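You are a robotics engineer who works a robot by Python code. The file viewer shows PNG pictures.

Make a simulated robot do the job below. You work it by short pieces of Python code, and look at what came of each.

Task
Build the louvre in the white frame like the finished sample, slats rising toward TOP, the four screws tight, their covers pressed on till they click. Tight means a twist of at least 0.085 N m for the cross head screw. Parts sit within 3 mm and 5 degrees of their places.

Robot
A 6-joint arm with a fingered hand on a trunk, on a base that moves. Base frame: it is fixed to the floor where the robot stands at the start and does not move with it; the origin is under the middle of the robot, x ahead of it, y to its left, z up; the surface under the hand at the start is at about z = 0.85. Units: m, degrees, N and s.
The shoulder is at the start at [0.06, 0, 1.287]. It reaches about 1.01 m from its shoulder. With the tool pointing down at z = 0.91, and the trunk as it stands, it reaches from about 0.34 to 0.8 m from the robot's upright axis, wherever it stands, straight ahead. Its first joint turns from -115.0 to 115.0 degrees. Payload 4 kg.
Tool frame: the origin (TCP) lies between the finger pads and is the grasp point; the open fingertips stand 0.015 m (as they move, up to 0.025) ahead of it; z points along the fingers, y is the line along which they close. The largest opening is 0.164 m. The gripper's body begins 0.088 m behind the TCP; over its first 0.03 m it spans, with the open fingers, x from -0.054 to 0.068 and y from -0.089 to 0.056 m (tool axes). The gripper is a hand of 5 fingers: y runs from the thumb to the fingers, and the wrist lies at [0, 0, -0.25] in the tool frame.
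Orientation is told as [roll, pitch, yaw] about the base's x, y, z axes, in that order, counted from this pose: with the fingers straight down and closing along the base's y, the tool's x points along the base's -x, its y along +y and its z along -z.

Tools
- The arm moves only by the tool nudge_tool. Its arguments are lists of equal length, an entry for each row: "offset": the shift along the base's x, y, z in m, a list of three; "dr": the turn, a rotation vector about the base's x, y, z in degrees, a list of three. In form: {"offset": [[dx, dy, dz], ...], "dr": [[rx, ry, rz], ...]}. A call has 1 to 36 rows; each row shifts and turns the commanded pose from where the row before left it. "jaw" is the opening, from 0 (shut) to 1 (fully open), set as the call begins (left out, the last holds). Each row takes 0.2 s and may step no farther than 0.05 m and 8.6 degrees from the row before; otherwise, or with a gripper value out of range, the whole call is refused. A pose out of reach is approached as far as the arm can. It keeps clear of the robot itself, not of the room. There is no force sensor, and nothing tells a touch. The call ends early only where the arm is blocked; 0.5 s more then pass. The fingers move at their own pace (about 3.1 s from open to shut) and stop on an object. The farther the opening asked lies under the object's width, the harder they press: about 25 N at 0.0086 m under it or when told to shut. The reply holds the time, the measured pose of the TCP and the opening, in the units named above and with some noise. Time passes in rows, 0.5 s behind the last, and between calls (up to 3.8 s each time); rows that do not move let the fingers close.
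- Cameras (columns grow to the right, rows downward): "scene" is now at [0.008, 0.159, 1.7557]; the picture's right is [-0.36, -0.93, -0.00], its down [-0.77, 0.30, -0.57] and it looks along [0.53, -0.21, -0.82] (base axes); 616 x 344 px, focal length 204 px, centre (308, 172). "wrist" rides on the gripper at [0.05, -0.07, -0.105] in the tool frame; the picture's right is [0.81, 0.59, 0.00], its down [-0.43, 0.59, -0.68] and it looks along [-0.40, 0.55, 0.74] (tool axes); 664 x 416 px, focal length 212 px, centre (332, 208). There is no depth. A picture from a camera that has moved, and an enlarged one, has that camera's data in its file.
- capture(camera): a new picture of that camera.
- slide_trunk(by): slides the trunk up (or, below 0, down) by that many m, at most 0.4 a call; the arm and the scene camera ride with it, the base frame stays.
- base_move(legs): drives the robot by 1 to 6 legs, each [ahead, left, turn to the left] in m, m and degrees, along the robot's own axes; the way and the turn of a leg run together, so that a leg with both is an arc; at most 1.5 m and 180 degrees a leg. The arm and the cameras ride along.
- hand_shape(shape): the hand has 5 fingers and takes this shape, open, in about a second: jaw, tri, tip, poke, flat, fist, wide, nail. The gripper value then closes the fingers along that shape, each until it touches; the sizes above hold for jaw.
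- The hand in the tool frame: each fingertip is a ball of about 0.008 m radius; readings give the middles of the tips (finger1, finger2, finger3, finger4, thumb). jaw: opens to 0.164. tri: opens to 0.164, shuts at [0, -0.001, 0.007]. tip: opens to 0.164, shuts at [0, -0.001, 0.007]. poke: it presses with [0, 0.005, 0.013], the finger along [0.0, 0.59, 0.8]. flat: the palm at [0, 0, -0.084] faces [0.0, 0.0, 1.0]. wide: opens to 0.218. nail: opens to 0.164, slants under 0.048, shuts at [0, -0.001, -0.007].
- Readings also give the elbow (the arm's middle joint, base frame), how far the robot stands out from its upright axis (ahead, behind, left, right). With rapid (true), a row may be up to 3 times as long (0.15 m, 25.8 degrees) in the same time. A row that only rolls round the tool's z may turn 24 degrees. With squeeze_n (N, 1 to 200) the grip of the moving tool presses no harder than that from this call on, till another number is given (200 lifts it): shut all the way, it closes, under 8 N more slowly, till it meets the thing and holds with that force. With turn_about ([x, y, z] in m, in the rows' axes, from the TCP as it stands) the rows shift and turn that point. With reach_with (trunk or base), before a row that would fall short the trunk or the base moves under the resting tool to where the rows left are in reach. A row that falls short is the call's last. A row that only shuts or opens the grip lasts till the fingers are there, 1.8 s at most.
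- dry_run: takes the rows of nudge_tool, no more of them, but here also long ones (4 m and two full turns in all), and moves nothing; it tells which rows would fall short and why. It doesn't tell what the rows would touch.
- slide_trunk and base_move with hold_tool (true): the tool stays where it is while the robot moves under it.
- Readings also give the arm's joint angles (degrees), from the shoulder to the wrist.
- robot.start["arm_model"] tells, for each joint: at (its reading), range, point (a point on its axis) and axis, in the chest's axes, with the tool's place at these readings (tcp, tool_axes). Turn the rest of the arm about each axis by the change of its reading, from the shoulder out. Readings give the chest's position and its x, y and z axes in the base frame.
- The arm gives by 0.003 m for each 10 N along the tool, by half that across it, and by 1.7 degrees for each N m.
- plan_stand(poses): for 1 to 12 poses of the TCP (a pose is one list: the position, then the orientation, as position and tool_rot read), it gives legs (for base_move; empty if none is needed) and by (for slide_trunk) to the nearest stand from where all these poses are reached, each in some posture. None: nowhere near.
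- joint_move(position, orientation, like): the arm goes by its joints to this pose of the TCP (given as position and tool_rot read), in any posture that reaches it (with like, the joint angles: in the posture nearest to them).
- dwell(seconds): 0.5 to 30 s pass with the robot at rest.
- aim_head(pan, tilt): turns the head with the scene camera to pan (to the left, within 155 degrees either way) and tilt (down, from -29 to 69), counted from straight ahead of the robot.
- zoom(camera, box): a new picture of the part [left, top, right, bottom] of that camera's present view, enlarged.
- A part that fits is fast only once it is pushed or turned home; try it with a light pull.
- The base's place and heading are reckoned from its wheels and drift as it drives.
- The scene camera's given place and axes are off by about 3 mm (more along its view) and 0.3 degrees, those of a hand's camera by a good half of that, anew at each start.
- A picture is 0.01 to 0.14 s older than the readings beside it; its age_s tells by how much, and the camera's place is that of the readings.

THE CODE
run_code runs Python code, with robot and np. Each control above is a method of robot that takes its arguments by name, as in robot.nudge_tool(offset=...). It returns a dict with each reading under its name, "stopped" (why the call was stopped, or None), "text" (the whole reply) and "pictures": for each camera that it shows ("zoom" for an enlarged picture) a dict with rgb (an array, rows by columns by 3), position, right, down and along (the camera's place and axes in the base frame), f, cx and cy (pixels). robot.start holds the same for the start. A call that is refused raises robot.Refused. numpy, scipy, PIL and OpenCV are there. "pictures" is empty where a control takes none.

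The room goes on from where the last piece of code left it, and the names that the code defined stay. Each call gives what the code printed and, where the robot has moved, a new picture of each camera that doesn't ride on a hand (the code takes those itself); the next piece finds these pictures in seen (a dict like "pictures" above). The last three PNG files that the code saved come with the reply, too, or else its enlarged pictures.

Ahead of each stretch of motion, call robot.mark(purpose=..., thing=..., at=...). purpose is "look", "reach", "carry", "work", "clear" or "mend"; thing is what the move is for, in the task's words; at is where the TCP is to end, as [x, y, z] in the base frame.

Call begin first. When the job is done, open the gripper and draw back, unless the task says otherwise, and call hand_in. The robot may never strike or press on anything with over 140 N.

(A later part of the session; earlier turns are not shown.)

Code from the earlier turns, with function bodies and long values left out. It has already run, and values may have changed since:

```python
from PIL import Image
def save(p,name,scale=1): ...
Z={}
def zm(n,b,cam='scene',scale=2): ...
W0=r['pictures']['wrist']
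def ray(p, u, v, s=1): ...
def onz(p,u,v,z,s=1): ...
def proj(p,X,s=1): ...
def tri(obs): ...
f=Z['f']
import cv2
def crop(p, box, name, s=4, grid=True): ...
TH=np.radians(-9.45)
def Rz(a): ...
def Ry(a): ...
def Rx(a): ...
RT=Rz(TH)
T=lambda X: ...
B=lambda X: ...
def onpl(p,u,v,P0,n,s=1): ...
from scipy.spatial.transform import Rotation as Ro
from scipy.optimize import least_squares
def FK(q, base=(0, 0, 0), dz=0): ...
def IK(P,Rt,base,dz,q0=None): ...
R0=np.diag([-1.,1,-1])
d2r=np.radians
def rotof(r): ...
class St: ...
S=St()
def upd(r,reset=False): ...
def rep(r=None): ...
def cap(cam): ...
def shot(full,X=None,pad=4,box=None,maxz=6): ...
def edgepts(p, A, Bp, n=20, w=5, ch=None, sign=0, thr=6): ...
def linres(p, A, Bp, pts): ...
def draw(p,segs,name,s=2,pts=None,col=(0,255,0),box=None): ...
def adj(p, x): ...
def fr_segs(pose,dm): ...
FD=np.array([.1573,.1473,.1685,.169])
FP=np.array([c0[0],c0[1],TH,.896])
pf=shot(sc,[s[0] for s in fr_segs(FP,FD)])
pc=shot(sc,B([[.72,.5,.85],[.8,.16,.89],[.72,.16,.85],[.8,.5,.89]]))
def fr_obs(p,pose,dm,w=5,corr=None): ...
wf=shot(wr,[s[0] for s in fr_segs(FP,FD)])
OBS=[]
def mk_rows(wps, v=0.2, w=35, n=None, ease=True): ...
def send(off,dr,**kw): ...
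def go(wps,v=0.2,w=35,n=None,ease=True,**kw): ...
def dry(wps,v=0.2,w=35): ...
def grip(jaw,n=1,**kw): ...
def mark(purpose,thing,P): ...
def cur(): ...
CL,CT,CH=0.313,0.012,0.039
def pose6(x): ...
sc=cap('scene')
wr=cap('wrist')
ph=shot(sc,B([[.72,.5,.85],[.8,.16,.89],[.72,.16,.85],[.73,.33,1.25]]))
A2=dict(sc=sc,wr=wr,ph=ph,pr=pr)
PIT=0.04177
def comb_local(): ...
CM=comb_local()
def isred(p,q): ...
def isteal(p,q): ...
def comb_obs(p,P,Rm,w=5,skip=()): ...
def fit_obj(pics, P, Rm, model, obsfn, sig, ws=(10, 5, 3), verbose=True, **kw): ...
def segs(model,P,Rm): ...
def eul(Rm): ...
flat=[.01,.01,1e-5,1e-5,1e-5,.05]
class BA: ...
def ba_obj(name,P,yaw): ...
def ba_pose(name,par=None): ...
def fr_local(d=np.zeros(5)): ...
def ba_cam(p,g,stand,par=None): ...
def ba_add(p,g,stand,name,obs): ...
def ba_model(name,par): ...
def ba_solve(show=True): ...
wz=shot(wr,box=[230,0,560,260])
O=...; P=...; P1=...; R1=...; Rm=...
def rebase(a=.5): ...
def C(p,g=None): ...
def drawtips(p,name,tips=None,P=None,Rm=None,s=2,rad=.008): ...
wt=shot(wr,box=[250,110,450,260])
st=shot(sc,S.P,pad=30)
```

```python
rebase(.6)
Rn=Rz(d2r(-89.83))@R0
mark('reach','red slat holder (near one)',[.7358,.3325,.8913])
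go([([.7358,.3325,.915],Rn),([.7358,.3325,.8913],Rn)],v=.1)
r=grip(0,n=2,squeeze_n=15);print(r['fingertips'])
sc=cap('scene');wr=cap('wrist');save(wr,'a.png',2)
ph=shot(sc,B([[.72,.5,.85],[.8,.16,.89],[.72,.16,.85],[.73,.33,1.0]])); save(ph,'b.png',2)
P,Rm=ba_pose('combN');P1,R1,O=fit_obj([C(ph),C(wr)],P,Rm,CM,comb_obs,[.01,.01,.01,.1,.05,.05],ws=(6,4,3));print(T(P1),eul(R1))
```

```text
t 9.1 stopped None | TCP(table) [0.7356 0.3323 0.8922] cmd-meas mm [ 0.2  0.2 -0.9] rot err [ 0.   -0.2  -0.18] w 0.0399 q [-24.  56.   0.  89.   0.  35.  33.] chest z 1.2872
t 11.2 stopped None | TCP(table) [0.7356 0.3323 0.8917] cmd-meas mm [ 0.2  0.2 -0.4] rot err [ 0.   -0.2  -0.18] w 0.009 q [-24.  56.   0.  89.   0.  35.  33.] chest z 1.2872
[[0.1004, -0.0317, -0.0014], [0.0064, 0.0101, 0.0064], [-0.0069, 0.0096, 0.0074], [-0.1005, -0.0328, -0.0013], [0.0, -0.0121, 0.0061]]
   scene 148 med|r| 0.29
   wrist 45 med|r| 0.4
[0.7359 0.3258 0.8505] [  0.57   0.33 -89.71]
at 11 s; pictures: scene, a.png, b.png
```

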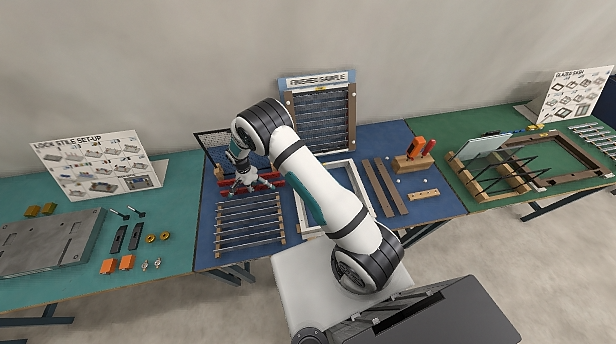

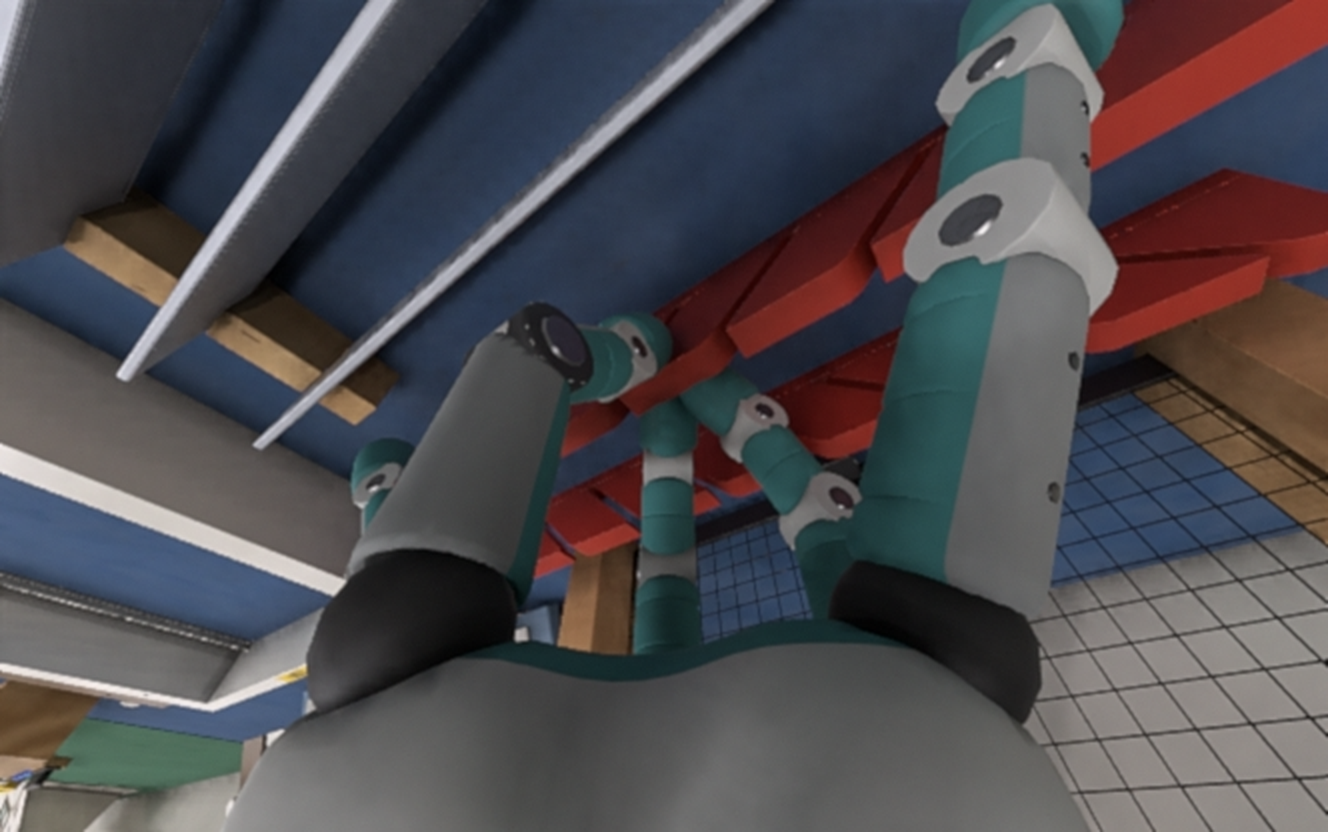

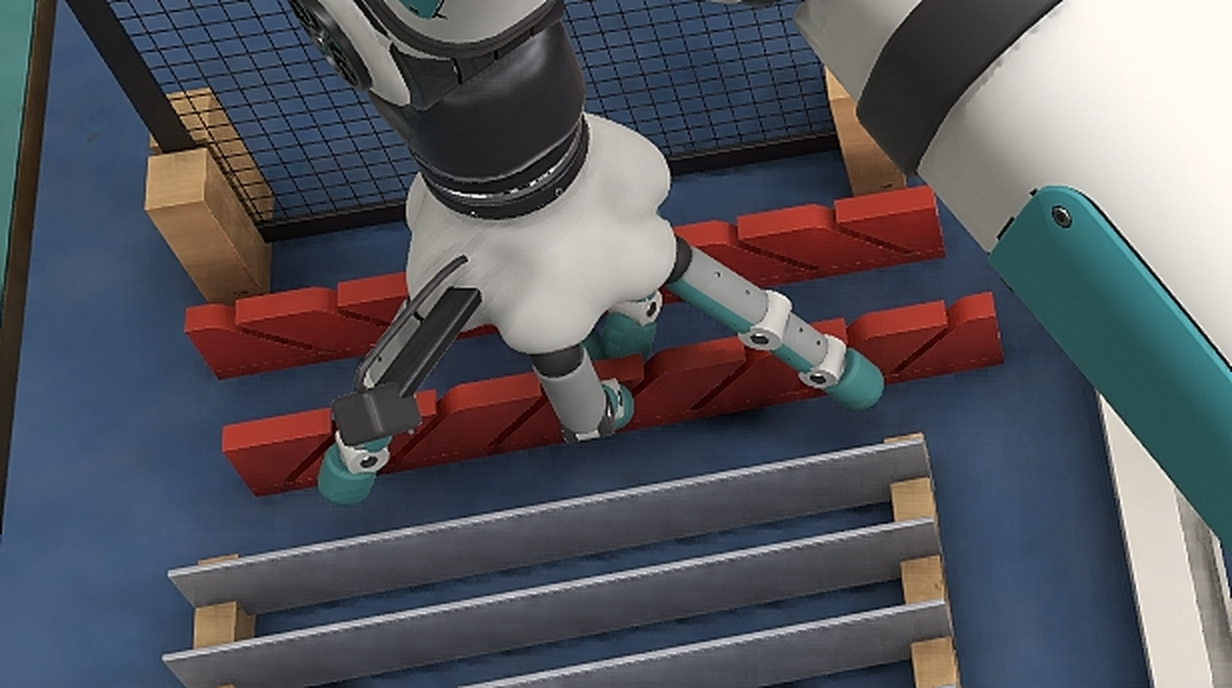

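```python
def inhand(P,Rm): return S.R.T@(P-S.P),S.R.T@Rm
def inhand_c(P,Rm): return S.cR.T@(P-S.cP),S.cR.T@Rm
def tcp_for(Pobj,Robj,ih):
    Rt=Robj@ih[1].T; return T(Pobj-Rt@ih[0]),RT.T@Rt
def FR(p,Rm=np.eye(3)):
    P0,R_=ba_pose('frame'); return P0+R_@np.array(p,float),R_@Rm
ih=inhand_c(*ba_pose('combN'));ih=(ih[0]+[0,.0008,0],ih[1]);print(ih[0])
tg=tcp_for(*FR([0,.137,.056]),ih);print(tg[0])
mark('carry','red slat holder into the left channel',tg[0])
p0,r0=cur()
go([(p0+[0,0,.03],r0),(p0+[-.015,-.02,.075],Rz(d2r(5))@r0),([.66,.2,.975],Rz(d2r(50))@r0),tg],v=.15,w=35)
sc=cap('scene');wr=cap('wrist');save(wr,'a.png',2)
ph=shot(sc,B([[.45,.16,.85],[.8,.16,.95],[.8,-.2,.9],[.45,-.2,.85]])); save(ph,'b.png',2)
```

```text
[-0.007  -0.0007  0.041 ]
[0.6237 0.1021 0.9473]
t 15.1 stopped None | TCP(table) [0.6238 0.1015 0.9502] cmd-meas mm [-0.1  0.6 -2.9] rot err [ 0.1  -0.3  -0.01] w 0.0091 q [ -4.  31.   0. 130.   0.  19. -76.] chest z 1.2864
at 15 s; pictures: scene, a.png, b.png
```

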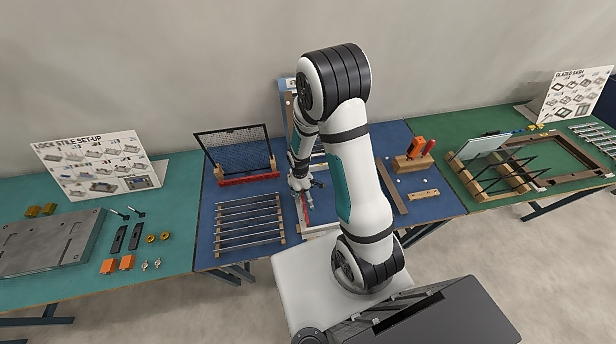

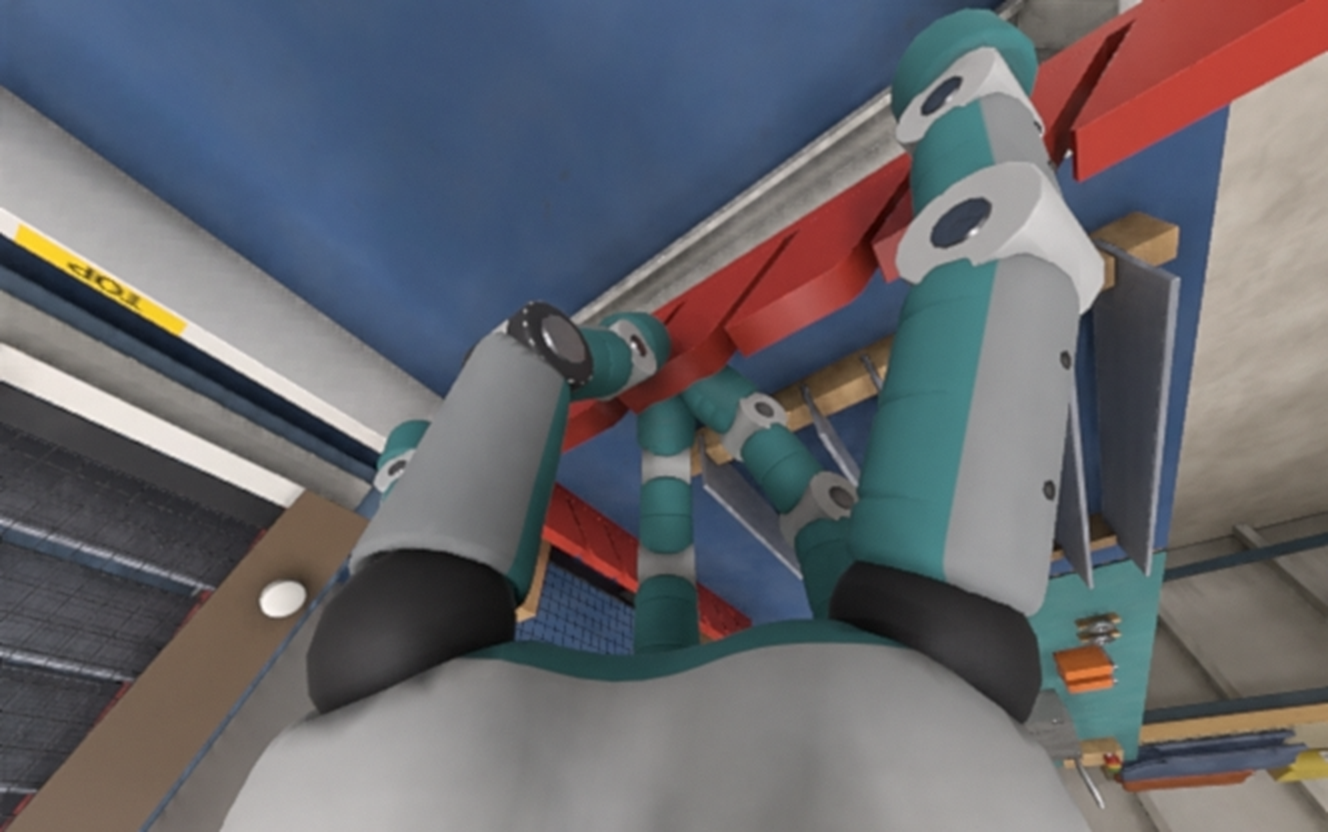

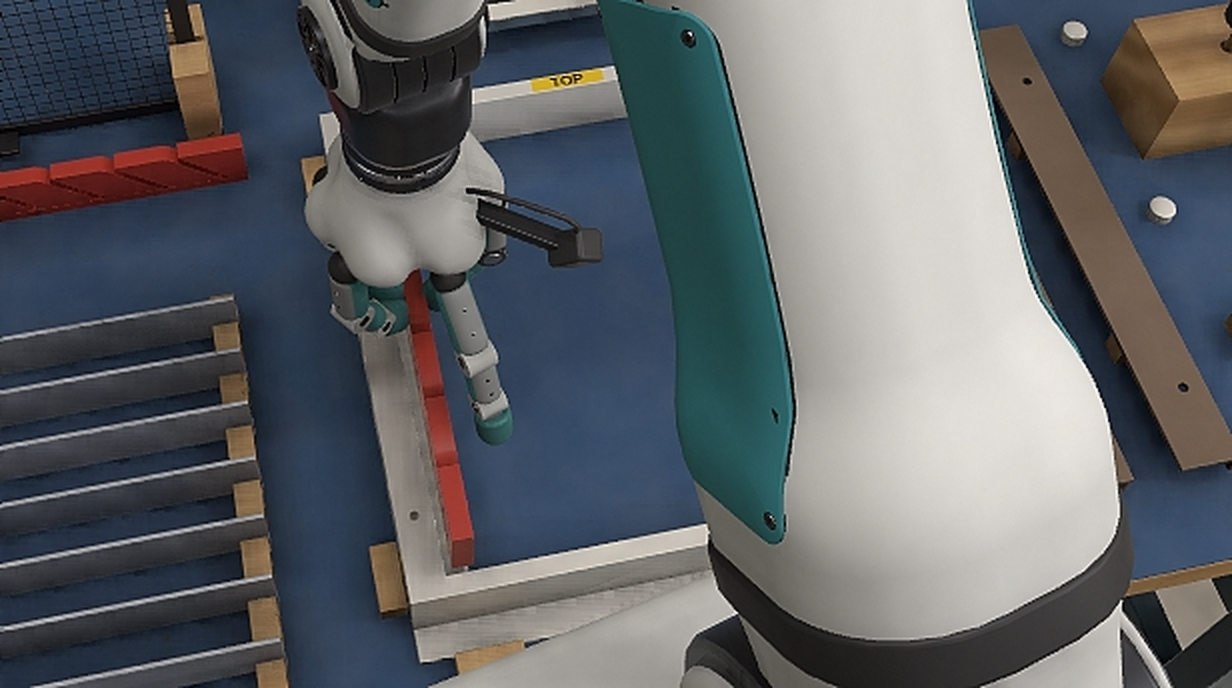

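```python
print(S.r['fingertips'])
def curFP():
    P,Rm=ba_pose('frame');return np.array([P[0],P[1],np.arctan2(Rm[1,0],Rm[0,0]),P[2]+.046+BA.par['fdim'][4]]),FD+BA.par['fdim'][:4]
def add_frame(p,g,st=None,w=4):
    fp,fd=curFP();o=fr_obs(ba_cam(p,g,st),fp,fd,w=w)
    if o: ba_add(p,g,st,'frame',o)
    return o
pz=shot(sc,B([[.45,.16,.85],[.8,.16,.95],[.8,0,.9],[.45,0,.85]]))
wz=shot(wr,box=[270,0,664,247])
o1=add_frame(pz,'S3');o2=add_frame(wr,'W3')
ba_solve()
P=S.P+S.R@ih[0];Rm=S.R@ih[1]
P1,R1,O=fit_obj([C(pz,'S3'),C(wz,'W3')],P,Rm,CM,comb_obs,[.01,.01,.01,.1,.05,.05],ws=(8,5,3))
def relF(P,Rm):
    P0,R_=ba_pose('frame');return (R_.T@(P-P0)*1000).round(1),Ro.from_matrix(R_.T@Rm).as_euler('xyz',degrees=True).round(2)
print(relF(P1,R1),relF(P,Rm))
draw(C(wz,'W3'),segs(CM,P1,R1)+fr_segs(*curFP()),'a.png',pts=np.vstack([q for j,q in O[1][1]]))
draw(C(pz,'S3'),segs(CM,P1,R1)+fr_segs(*curFP()),'b.png',pts=np.vstack([q for j,q in O[0][1]]))
```

```text
[[0.0888, -0.0288, 0.0055], [0.0072, 0.0093, 0.0062], [-0.0069, 0.0096, 0.0074], [-0.0901, -0.0301, 0.005], [-0.0004, -0.0129, 0.0075]]
med res [('S0', 'frame', 281, 0.09), ('S1', 'frame', 284, 0.09), ('W1', 'frame', 263, 0.18), ('W0', 'frame', 222, 0.23), ('S1', 'combN', 201, 0.06), ('S1', 'combF', 201, 0.1), ('S0', 'combN', 201, 0.09), ('S0', 'combF', 201, 0.1), ('W2', 'combN', 109, 0.11), ('W2', 'combF', 120, 0.2), ('W2', 'frame', 110, 0.24), ('S3', 'frame', 48, 0.08), ('W3', 'frame', 25, 0.39)]
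scene [-0.86  0.1   2.15  1.29 -1.08  6.09] +- [1.35 1.28 1.36 1.15 1.19 1.4 ]
wrist [-2.46  1.57  1.61  0.98  1.53 -0.69] +- [0.73 1.01 1.09 1.12 1.3  1.34]
zt [0.32] +- [1.34]
fdim [-0.17  0.01  0.6   0.53  0.15] +- [0.16 0.17 0.17 0.18 0.33]
frame [ 2.53  2.15 -6.42] +- [0.61 0.57 1.53]
combN [ 3.81  0.75 -7.2 ] +- [0.76 0.55 1.76]
combF [ 3.35  1.63 -7.24] +- [0.79 0.56 1.83]
frame [ 0.6298 -0.0357  0.8503] [ 0.    0.   -0.37]
combN [0.7343 0.3255 0.8503] [  0.     0.   -89.83]
combF [0.7965 0.3437 0.8503] [ 0.    0.   89.64]
   scene 46 med|r| 1.11
   wrist 64 med|r| 0.15
(array([ -1.3, 137.3,  57.7]), array([ 0.69,  1.15, -0.82])) (array([ -0.1, 136.4,  58.9]), array([-0.1 ,  0.3 ,  0.01]))
at 15 s; pictures: a.png, b.png
```

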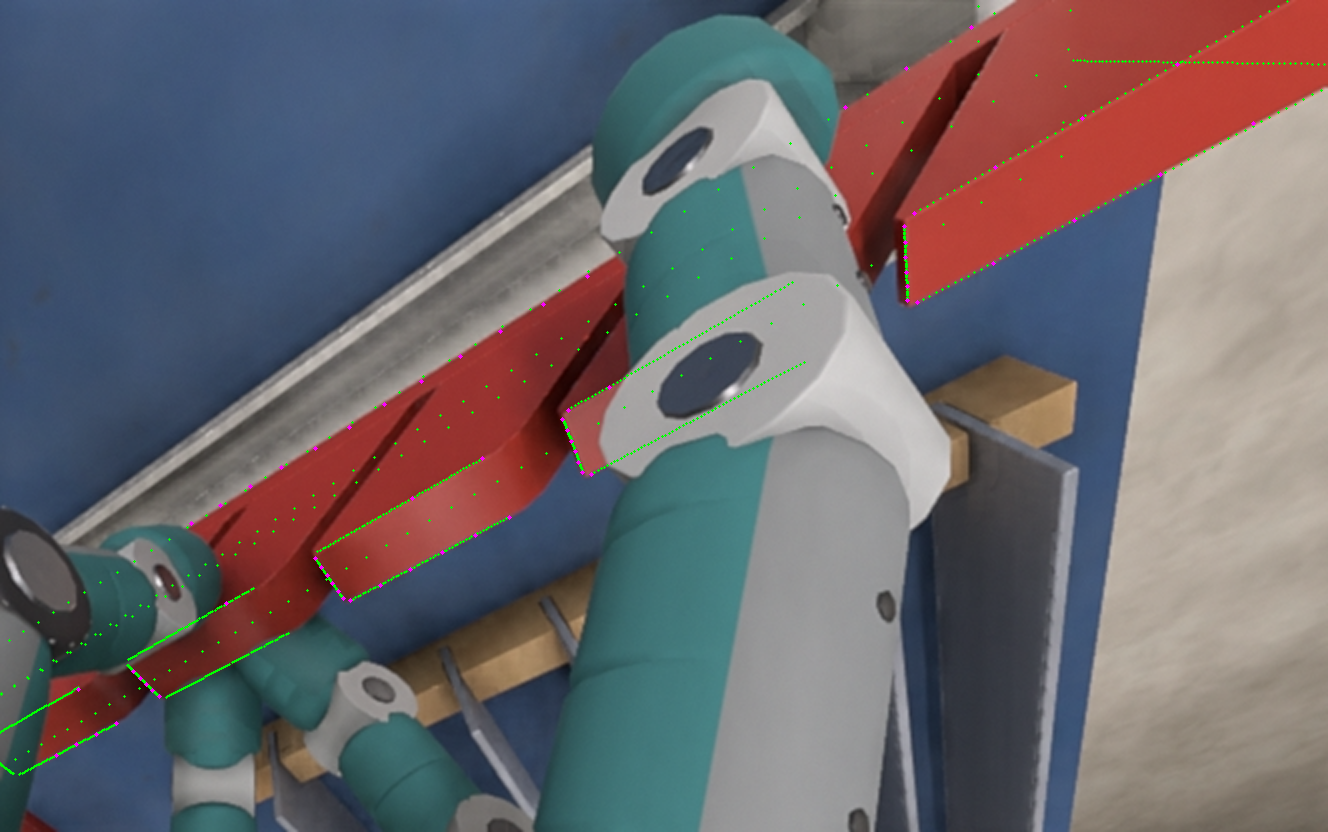

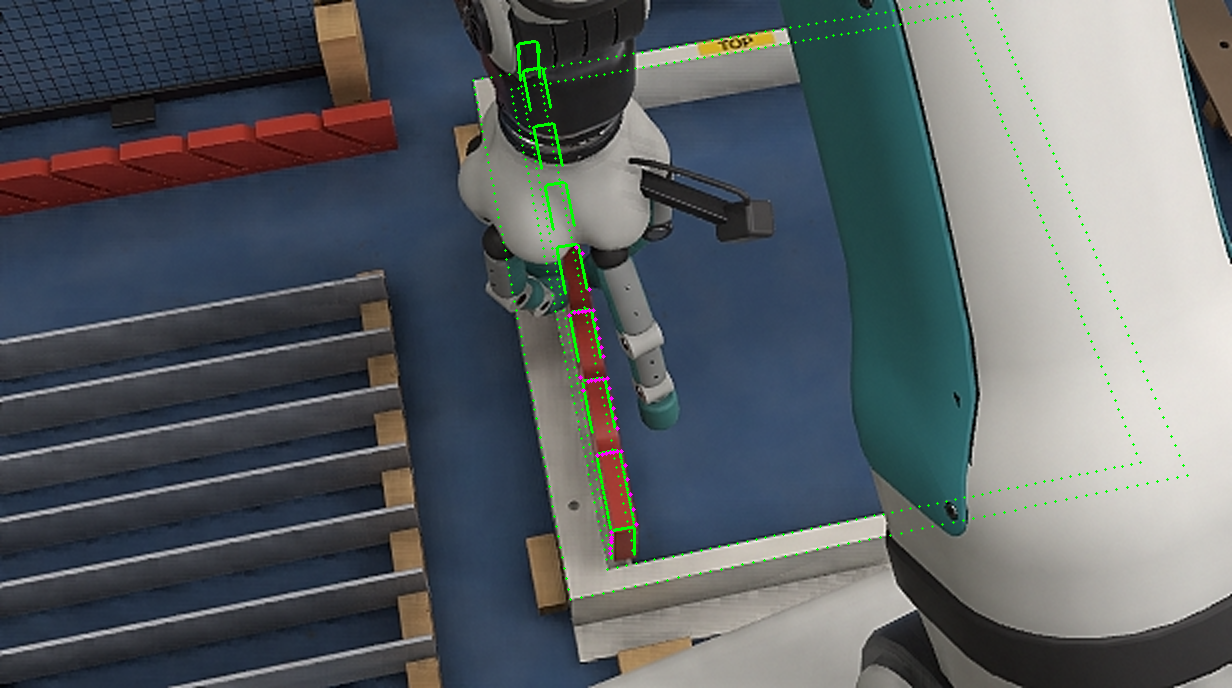

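```python
def fr_local(d=np.zeros(8)):
    L=[('f',a,b) for a,b in fr_segs([0,0,0,.046+d[4]],FD+d[:4])]
    for s in(-1,1):
        yi=s*(.134+d[5]);yo=s*(.1315+d[7]);z=.007+d[6]
        L.append(('lipi',np.array([s*.155,yi,z]),np.array([-s*.155,yi,z])))   # 8, 11
        L.append(('lipo',np.array([s*.155,yo,z]),np.array([-s*.155,yo,z])))   # 9, 12
        L.append(('lipb',np.array([s*.155,yo,0]),np.array([-s*.155,yo,0])))   # 10, 13
    return L
BA.par['fdim']=np.r_[BA.par['fdim'],0,0,0];BA.sig['fdim']=np.r_[BA.sig['fdim'],.001,.001,.001]
def pix(p,q):
    H,W=p['rgb'].shape[:2]; return p['rgb'][np.clip(q[:,1].astype(int),0,H-1),np.clip(q[:,0].astype(int),0,W-1)].astype(float)
def isgrey(c,lo): return (c.min(1)>lo)&(c.max(1)<1.22*c.min(1))
def isblue(c): return c[:,2]>1.35*c[:,0]
def fr_obs2(p,w=4,lips=True,lo=110,use=None):
    P,Rm=ba_pose('frame');M=fr_local(BA.par['fdim']);out=[];cl=Rm.T@(p['position']-P)
    for j,(n,a,b) in enumerate(M):
        if use is not None and j not in use: continue
        A=P+Rm@a;Bp=P+Rm@b;d=Bp-A;A=A+d*.02;Bp=Bp-d*.02
        if j>=8 and not lips: continue
        inside=(cl[1]-a[1])*np.sign(a[1])<-0.02
        if n=='lipb' and not inside: continue
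        if n=='lipo' and inside: continue
        sg=1 if (j<4 or n in('lipo','lipb')) else -1
        ww=w if j<8 else min(w,max(2,int(.0012*p['f']/np.linalg.norm(p['position']-(A+Bp)/2))))
        pts=edgepts(p,A,Bp,n=50,w=ww,ch=[.6,.4,0],sign=sg,thr=4)
        if not len(pts): continue
        ok=((np.array([A,Bp])-p['position'])@p['along'])>.01;m=(A+Bp)/2 if ok.all() else(A if ok[0] else Bp)
        e=proj(p,m+d*1e-3)-proj(p,m); e/=np.linalg.norm(e); nn=np.array([-e[1],e[0]])*sg
        ok=isgrey(pix(p,pts+nn*(2.5 if j<8 else 1.2)),lo if j<8 else 70)
        c=pix(p,pts-nn*2.5)
        if n in('lipb','lipo'): ok&=isblue(c)
        elif n=='lipi': ok&=isgrey(c,40)
        else: ok&=(isgrey(c,50)|isblue(c))&~isteal(p,pts-nn*2.5)
        pts=pts[ok]
        if len(pts)>=4: out.append((j,pts))
    return out
BA.obs=[o for o in BA.obs if not(o[3]=='frame' and o[1] in('S3','W3'))]
for p,g,st in((pz,'S3',None),(wr,'W3',None)): ba_add(p,g,st,'frame',fr_obs2(ba_cam(p,g,st),w=4))
for p,g,st in((wz,'W3',None),(Z['fl'],'S0','st0'),(Z['fr'],'S0','st0'),(pf,'S1',None),(wf,'W1',None),(Z['wl'],'W0','st0')):
    p['cam']='wrist' if g[0]=='W' else 'scene'
    o=fr_obs2(ba_cam(p,g,st),w=5,use=range(8,14));print(g,[(j,len(q)) for j,q in o])
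    if o: ba_add(p,g,st,'frame',o)
ba_solve()
def joint(pics,P,Rm,model,obsfn,sig,ws=(6,4,3),show=True,lips=True,**kw):
    # pics: [(picture, group)], frame fixed; each camera may shift a little
    gs=sorted({g for p,g in pics});cams={g:p['cam'] for p,g in pics}
    sg=np.concatenate([np.array(sig,float)]+[np.array([.0007]*3+[.002]*3) if cams[g]=='wrist' else np.array([.0004]*3+[.0006]*3) for g in gs])
    PF,RF=ba_pose('frame');MF=fr_local(BA.par['fdim']);base=[C(p) for p,g in pics]
    def un(x):
        y=x*sg;return P+Rm@y[:3],Rm@Ro.from_rotvec(y[3:6]).as_matrix(),[adj(b,y[6+6*gs.index(g):12+6*gs.index(g)]) for b,(p,g) in zip(base,pics)]
    x=np.zeros(len(sg))
    for w in ws:
        P_,R_,cs=un(x);O=[(obsfn(c,P_,R_,w=w,**kw),fr_obs2(c,w=min(w,5),lips=lips)) for c in cs]
        def parts(x):
            P_,R_,cs=un(x)
            return [(np.concatenate([np.zeros(1)]+[linres(c,P_+R_@model[j][1],P_+R_@model[j][2],q) for j,q in o]),np.concatenate([np.zeros(1)]+[linres(c,PF+RF@MF[j][1],PF+RF@MF[j][2],q) for j,q in of])) for c,(o,of) in zip(cs,O)]
        def res(x):
            r=np.concatenate([np.r_[a,b] for a,b in parts(x)])/(.6 if w<6 else 1.5); return np.r_[np.sign(r)*np.sqrt(np.log1p(r*r))*.6,x]
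        o=least_squares(res,x,max_nfev=30);x=o.x
    P_,R_,cs=un(x);sd=np.sqrt(np.diag(np.linalg.inv(o.jac.T@o.jac)))*sg
    if show:
        print('  res',[(c['cam'],len(a),round(float(np.median(abs(a))),2),len(b),round(float(np.median(abs(b))),2)) for c,(a,b) in zip(cs,parts(x))])
        print('  rel frame',*relF(P_,R_),'sd',(sd[:3]*1000).round(2),np.degrees(sd[3:6]).round(2))
    return P_,R_,cs,O
P1,R1,cs,O=joint([(pz,'s'),(wz,'w'),(wr,'w')],P1,R1,CM,comb_obs,[.01,.01,.01,.1,.05,.05])
def frsegs(): return segs(fr_local(BA.par['fdim']),*ba_pose('frame'))
def allpts(o): 
    l=[q for oo in o for j,q in oo]; return np.vstack(l) if l else None
draw(cs[1],segs(CM,P1,R1)+frsegs(),'a.png',pts=allpts(O[1]))
draw(cs[0],[],'b.png',pts=allpts(O[0]))
```

```text
W3 []
S0 [(11, 17), (12, 17)]
S0 [(8, 24), (10, 23)]
S1 [(8, 46), (10, 18), (11, 49), (12, 49)]
W1 [(11, 50), (13, 49)]
W0 [(11, 49), (13, 48)]
med res [('S0', 'frame', 281, 0.08), ('S1', 'frame', 284, 0.09), ('W1', 'frame', 263, 0.18), ('W0', 'frame', 222, 0.23), ('S1', 'combN', 201, 0.06), ('S1', 'combF', 201, 0.1), ('S0', 'combN', 201, 0.09), ('S0', 'combF', 201, 0.1), ('W2', 'combN', 109, 0.11), ('W2', 'combF', 120, 0.21), ('W2', 'frame', 110, 0.24), ('S3', 'frame', 92, 0.08), ('W3', 'frame', 56, 0.25), ('S0', 'frame', 34, 0.08), ('S0', 'frame', 47, 0.08), ('S1', 'frame', 162, 0.08), ('W1', 'frame', 99, 0.11), ('W0', 'frame', 97, 0.09)]
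scene [-1.02  0.11  1.7   1.16 -1.    5.77] +- [1.28 1.25 1.3  1.11 1.11 1.32]
wrist [-2.51  1.2   1.28  0.75  1.68 -1.22] +- [0.71 0.98 1.06 1.1  1.27 1.23]
zt [0.39] +- [1.34]
fdim [-0.14  0.08  0.63  0.61  0.14  0.25  0.45 -0.02] +- [0.15 0.15 0.16 0.16 0.2  0.14 0.23 0.13]
frame [ 2.34  2.36 -6.26] +- [0.57 0.56 1.44]
combN [ 3.51  1.12 -6.79] +- [0.7  0.51 1.68]
combF [ 3.05  2.03 -6.83] +- [0.73 0.52 1.74]
frame [ 0.6296 -0.0355  0.8504] [ 0.    0.   -0.36]
combN [0.734  0.3258 0.8504] [  0.     0.   -89.81]
combF [0.7962 0.344  0.8504] [ 0.    0.   89.66]
  res [('scene', 68, 0.17, 102, 0.1), ('wrist', 65, 0.1, 57, 0.13), ('wrist', 63, 0.17, 87, 0.2)]
  rel frame [ -1.7 135.7  57.7] [ 0.41  1.02 -0.83] sd [0.38 0.25 0.45] [0.22 0.18 0.12]
at 15 s; pictures: a.png, b.png
```

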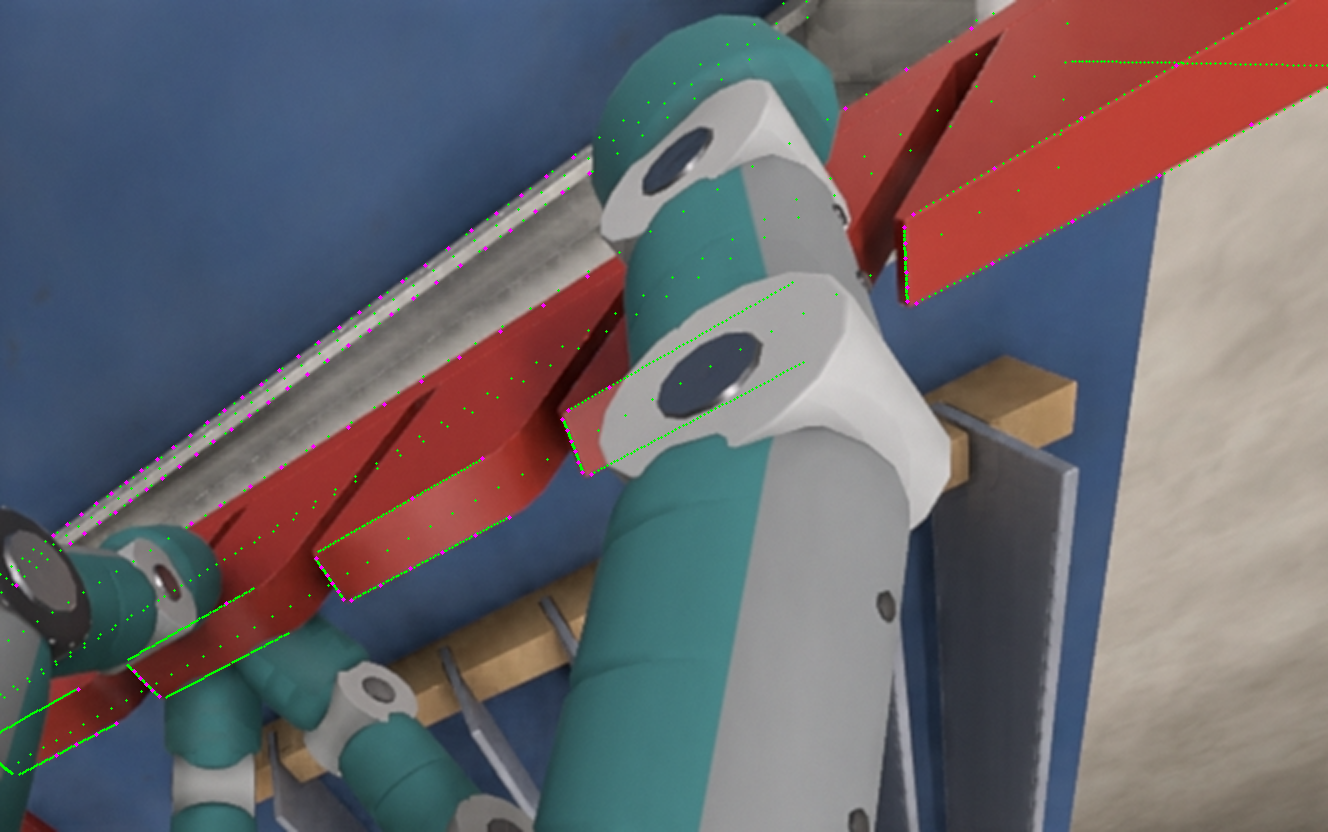

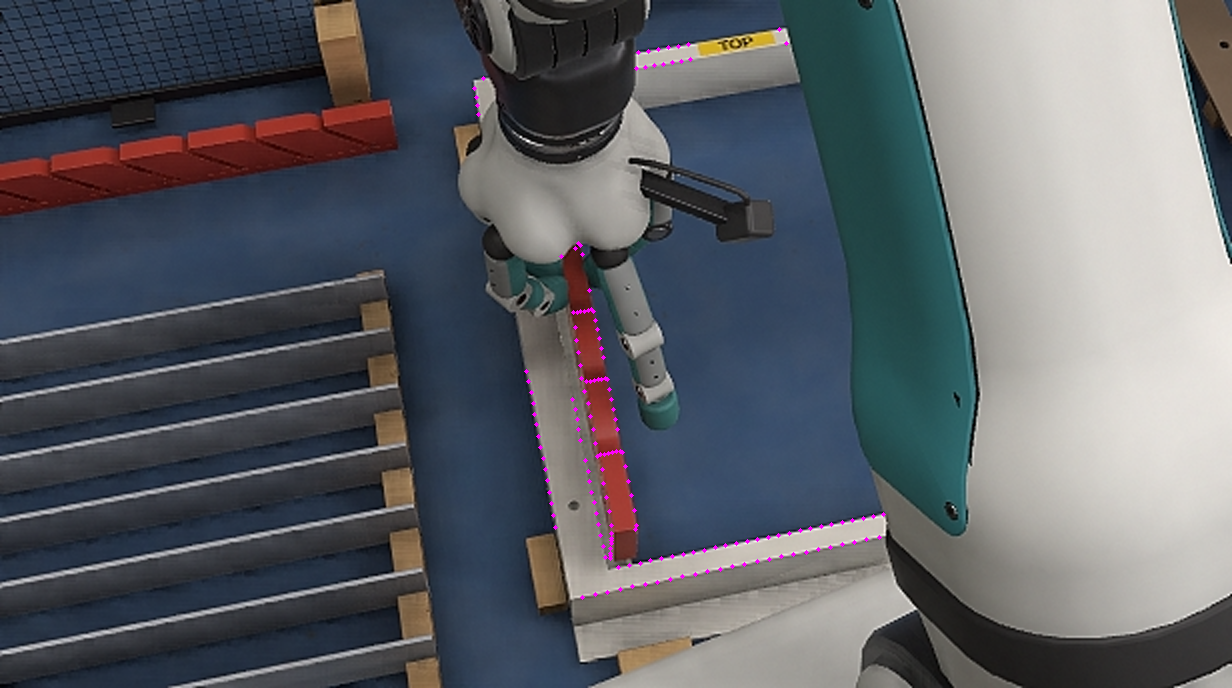

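```python
def FRe(p_mm,e=(0,0,0)): return FR(np.array(p_mm)/1000,Ro.from_euler('xyz',e,degrees=True).as_matrix())
ih=inhand_c(P1,R1)
go([tcp_for(*FRe([0,138.5,49],(1.5,0,0)),ih)],v=.05)
def look_comb(P,Rm,side=1,save_=True):
    global sc,wr,pz,wz,cs,O
    sc=cap('scene');wr=cap('wrist')
    pz=shot(sc,[FR(x)[0] for x in([-.18,side*.19,0],[.18,side*.19,.1],[.18,side*.05,.05],[-.18,side*.05,0])]);wz=shot(wr,box=[270,0,664,247])
    P1,R1,cs,O=joint([(pz,'s'),(wz,'w'),(wr,'w')],P,Rm,CM,comb_obs,[.005,.005,.005,.05,.03,.03])
    if save_: draw(cs[1],segs(CM,P1,R1)+frsegs(),'a.png',pts=allpts(O[1])); save(pz,'b.png',2)
    return P1,R1
P1,R1=look_comb(S.cP+S.cR@ih[0],S.cR@ih[1]);print(S.r['fingertips'])
```

```text
t 16.1 stopped None | TCP(table) [0.6252 0.1021 0.94  ] cmd-meas mm [-0.5  1.9 -1.5] rot err [ 0.08 -0.23  0.1 ] w 0.0091 q [ -4.  32.   0. 131.   3.  16. -80.] chest z 1.2864
  res [('scene', 58, 0.12, 82, 0.09), ('wrist', 66, 0.08, 54, 0.1), ('wrist', 62, 0.11, 83, 0.22)]
  rel frame [  0.1 137.5  47.7] [ 1.49 -0.08 -0.09] sd [0.38 0.25 0.46] [0.2  0.19 0.13]
[[0.0888, -0.0288, 0.0055], [0.0072, 0.0093, 0.0062], [-0.0069, 0.0096, 0.0074], [-0.0901, -0.0301, 0.005], [-0.0004, -0.0129, 0.0075]]
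at 16 s; pictures: scene, a.png, b.png
```

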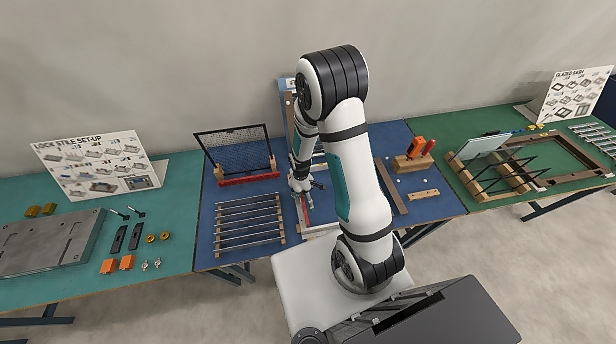

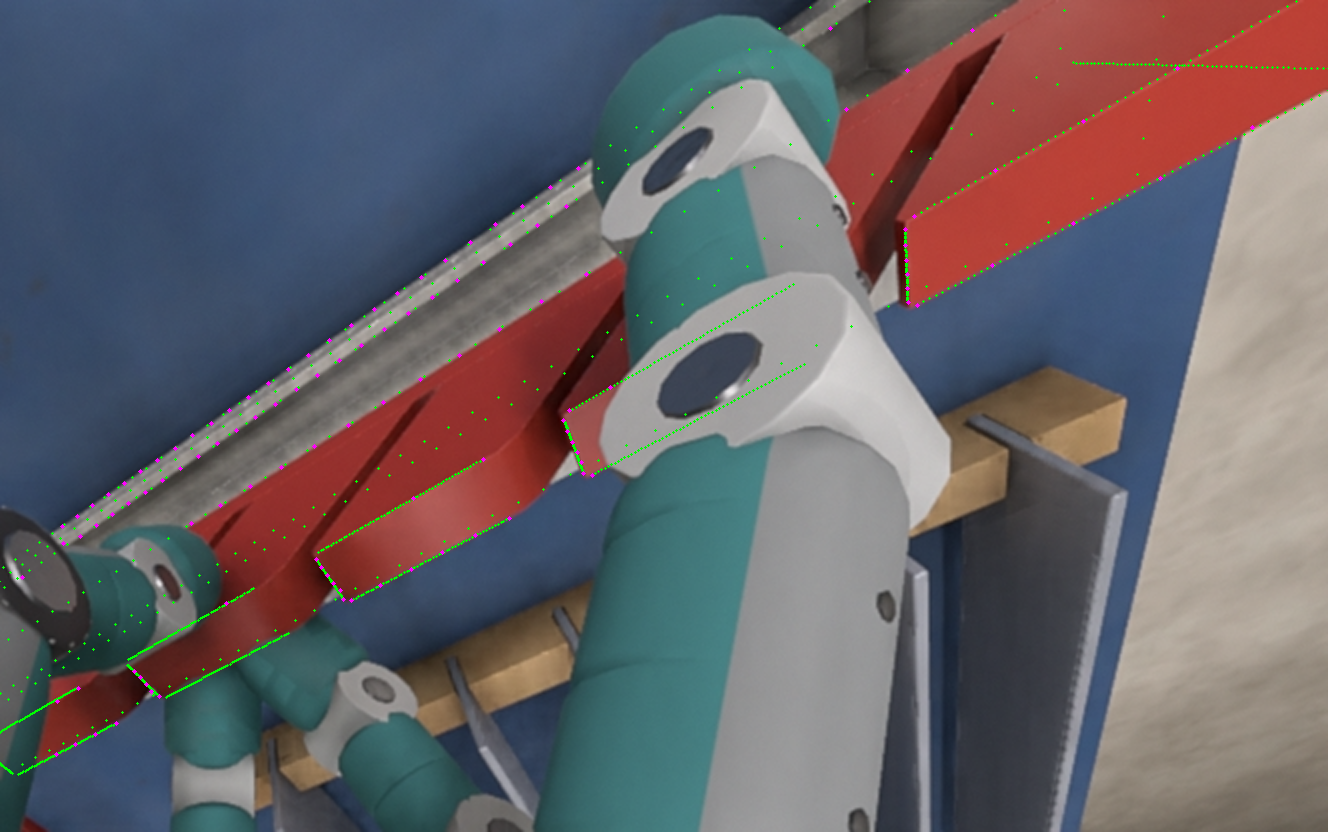

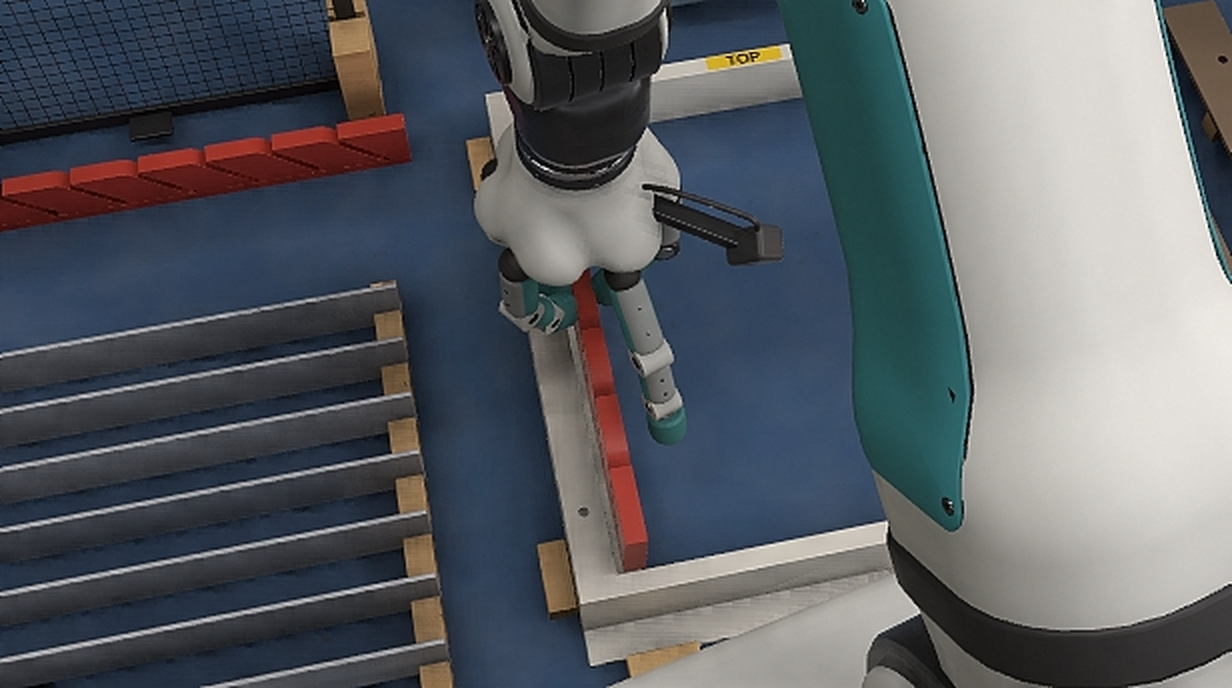

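```python
ih=inhand_c(P1,R1);print(inhand(P1,R1)[0])
go([tcp_for(*FRe([0,139,36],(1.5,0,0)),ih),tcp_for(*FRe([0,141.6,22.5],(1.5,0,0)),ih)],v=.04)
P1,R1=look_comb(S.cP+S.cR@ih[0],S.cR@ih[1]);print(S.r['fingertips'])
```

```text
[-0.0048 -0.0009  0.042 ]
t 17.6 stopped None | TCP(table) [0.624  0.1084 0.9149] cmd-meas mm [ 0.7 -0.3 -1.6] rot err [ 0.19 -0.06  0.19] w 0.0092 q [ -5.  36.   0. 129.   3.  13. -80.] chest z 1.2864
  res [('scene', 58, 0.14, 77, 0.09), ('wrist', 66, 0.21, 70, 0.12), ('wrist', 59, 0.2, 99, 0.18)]
  rel frame [ -0.1 141.1  23.5] [-0.09  0.46 -0.06] sd [0.32 0.22 0.33] [0.22 0.19 0.13]
[[0.0888, -0.0288, 0.0055], [0.0072, 0.0093, 0.0062], [-0.007, 0.0083, 0.007], [-0.0901, -0.0301, 0.005], [-0.0004, -0.0129, 0.0075]]
at 18 s; pictures: scene, a.png, b.png
```

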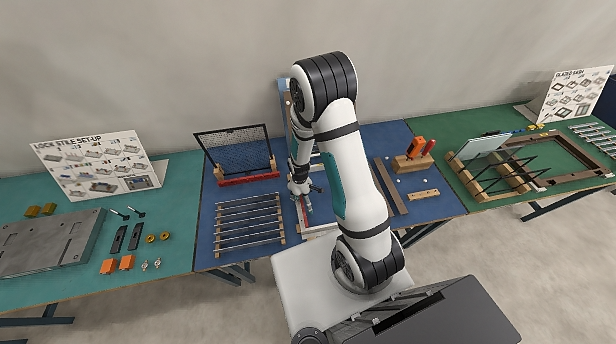

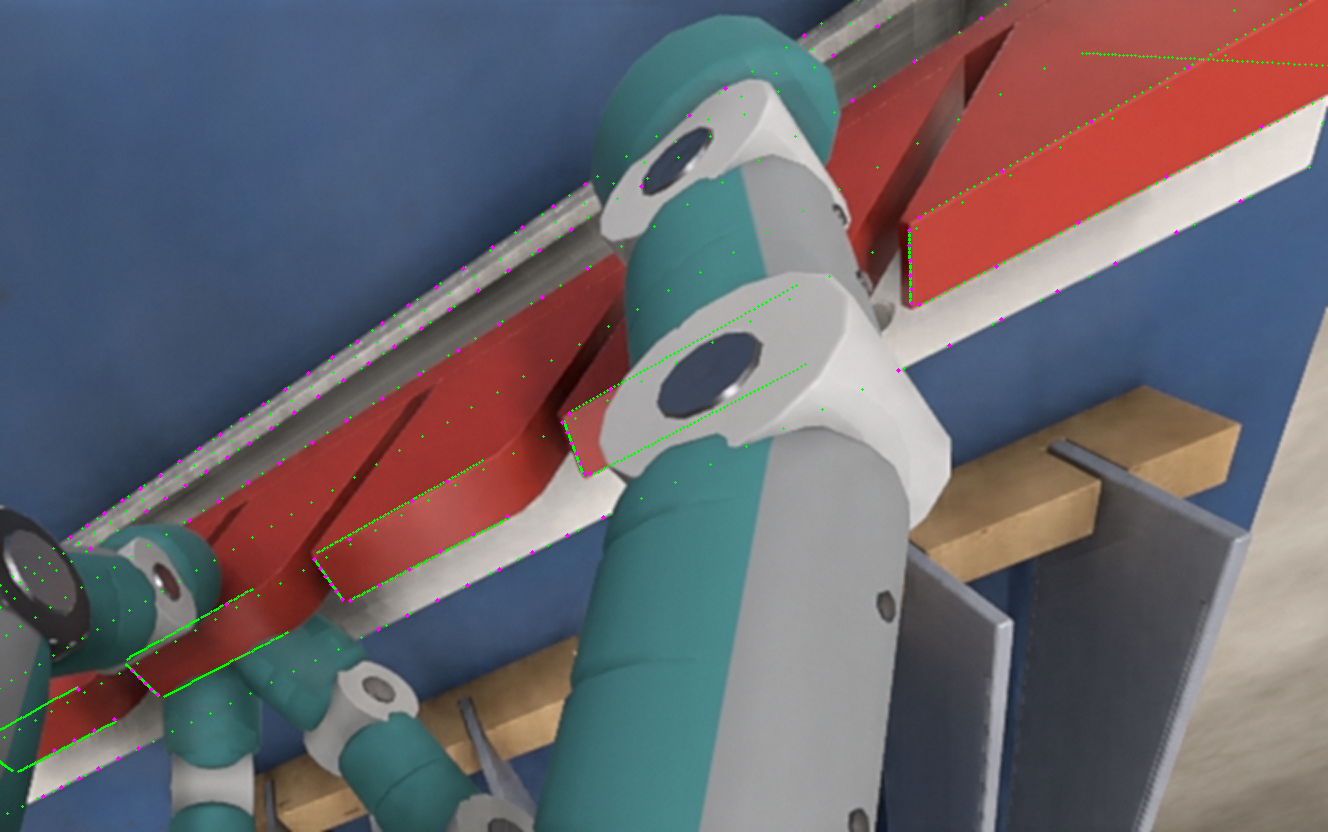

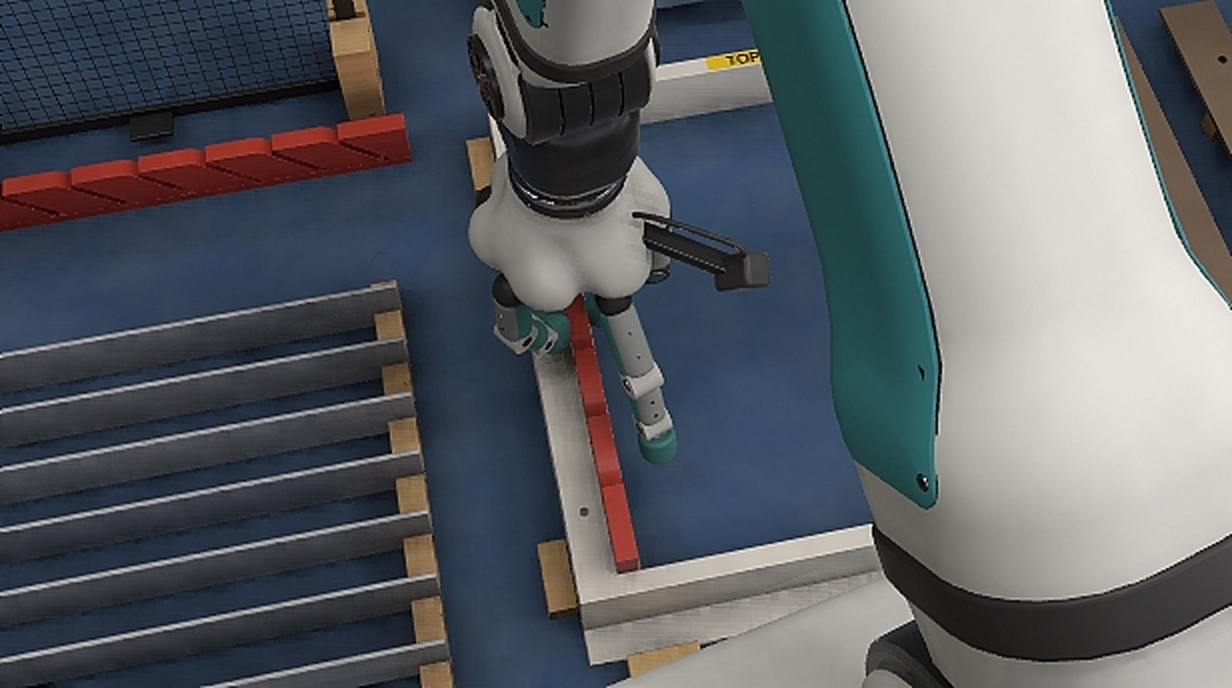

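```python
p0,r0=cur()
go([(p0+[0,-.0007,-.001],r0)],n=2)
mark('clear','red slat holder in the left channel',cur()[0])
grip(0.11,n=2)
P1,R1=look_comb(*FRe([0,140.8,3]));print(S.r['fingertips'])
```

```text
t 18.2 stopped None | TCP(table) [0.624  0.1084 0.9146] cmd-meas mm [ 0.7 -1.  -2.3] rot err [ 0.19 -0.16  0.19] w 0.009 q [ -4.  36.   0. 129.   3.  13. -80.] chest z 1.2864
t 19.9 stopped None | TCP(table) [0.6241 0.1085 0.9148] cmd-meas mm [ 0.6 -1.1 -2.5] rot err [ 0.09 -0.06  0.19] w 0.0165 q [ -4.  37.   0. 129.   4.  13. -80.] chest z 1.2864
  res [('scene', 48, 0.12, 82, 0.09), ('wrist', 11, 0.25, 69, 0.11), ('wrist', 15, 0.21, 89, 0.16)]
  rel frame [ -0.6 138.    2.6] [-2.77  0.79  0.05] sd [0.48 0.43 0.64] [0.52 0.34 0.2 ]
[[0.1106, -0.036, -0.0088], [0.0096, 0.0142, 0.0076], [-0.0093, 0.0138, 0.0073], [-0.1119, -0.036, -0.0095], [-0.0007, -0.0174, 0.0065]]
at 20 s; pictures: scene, a.png, b.png
```

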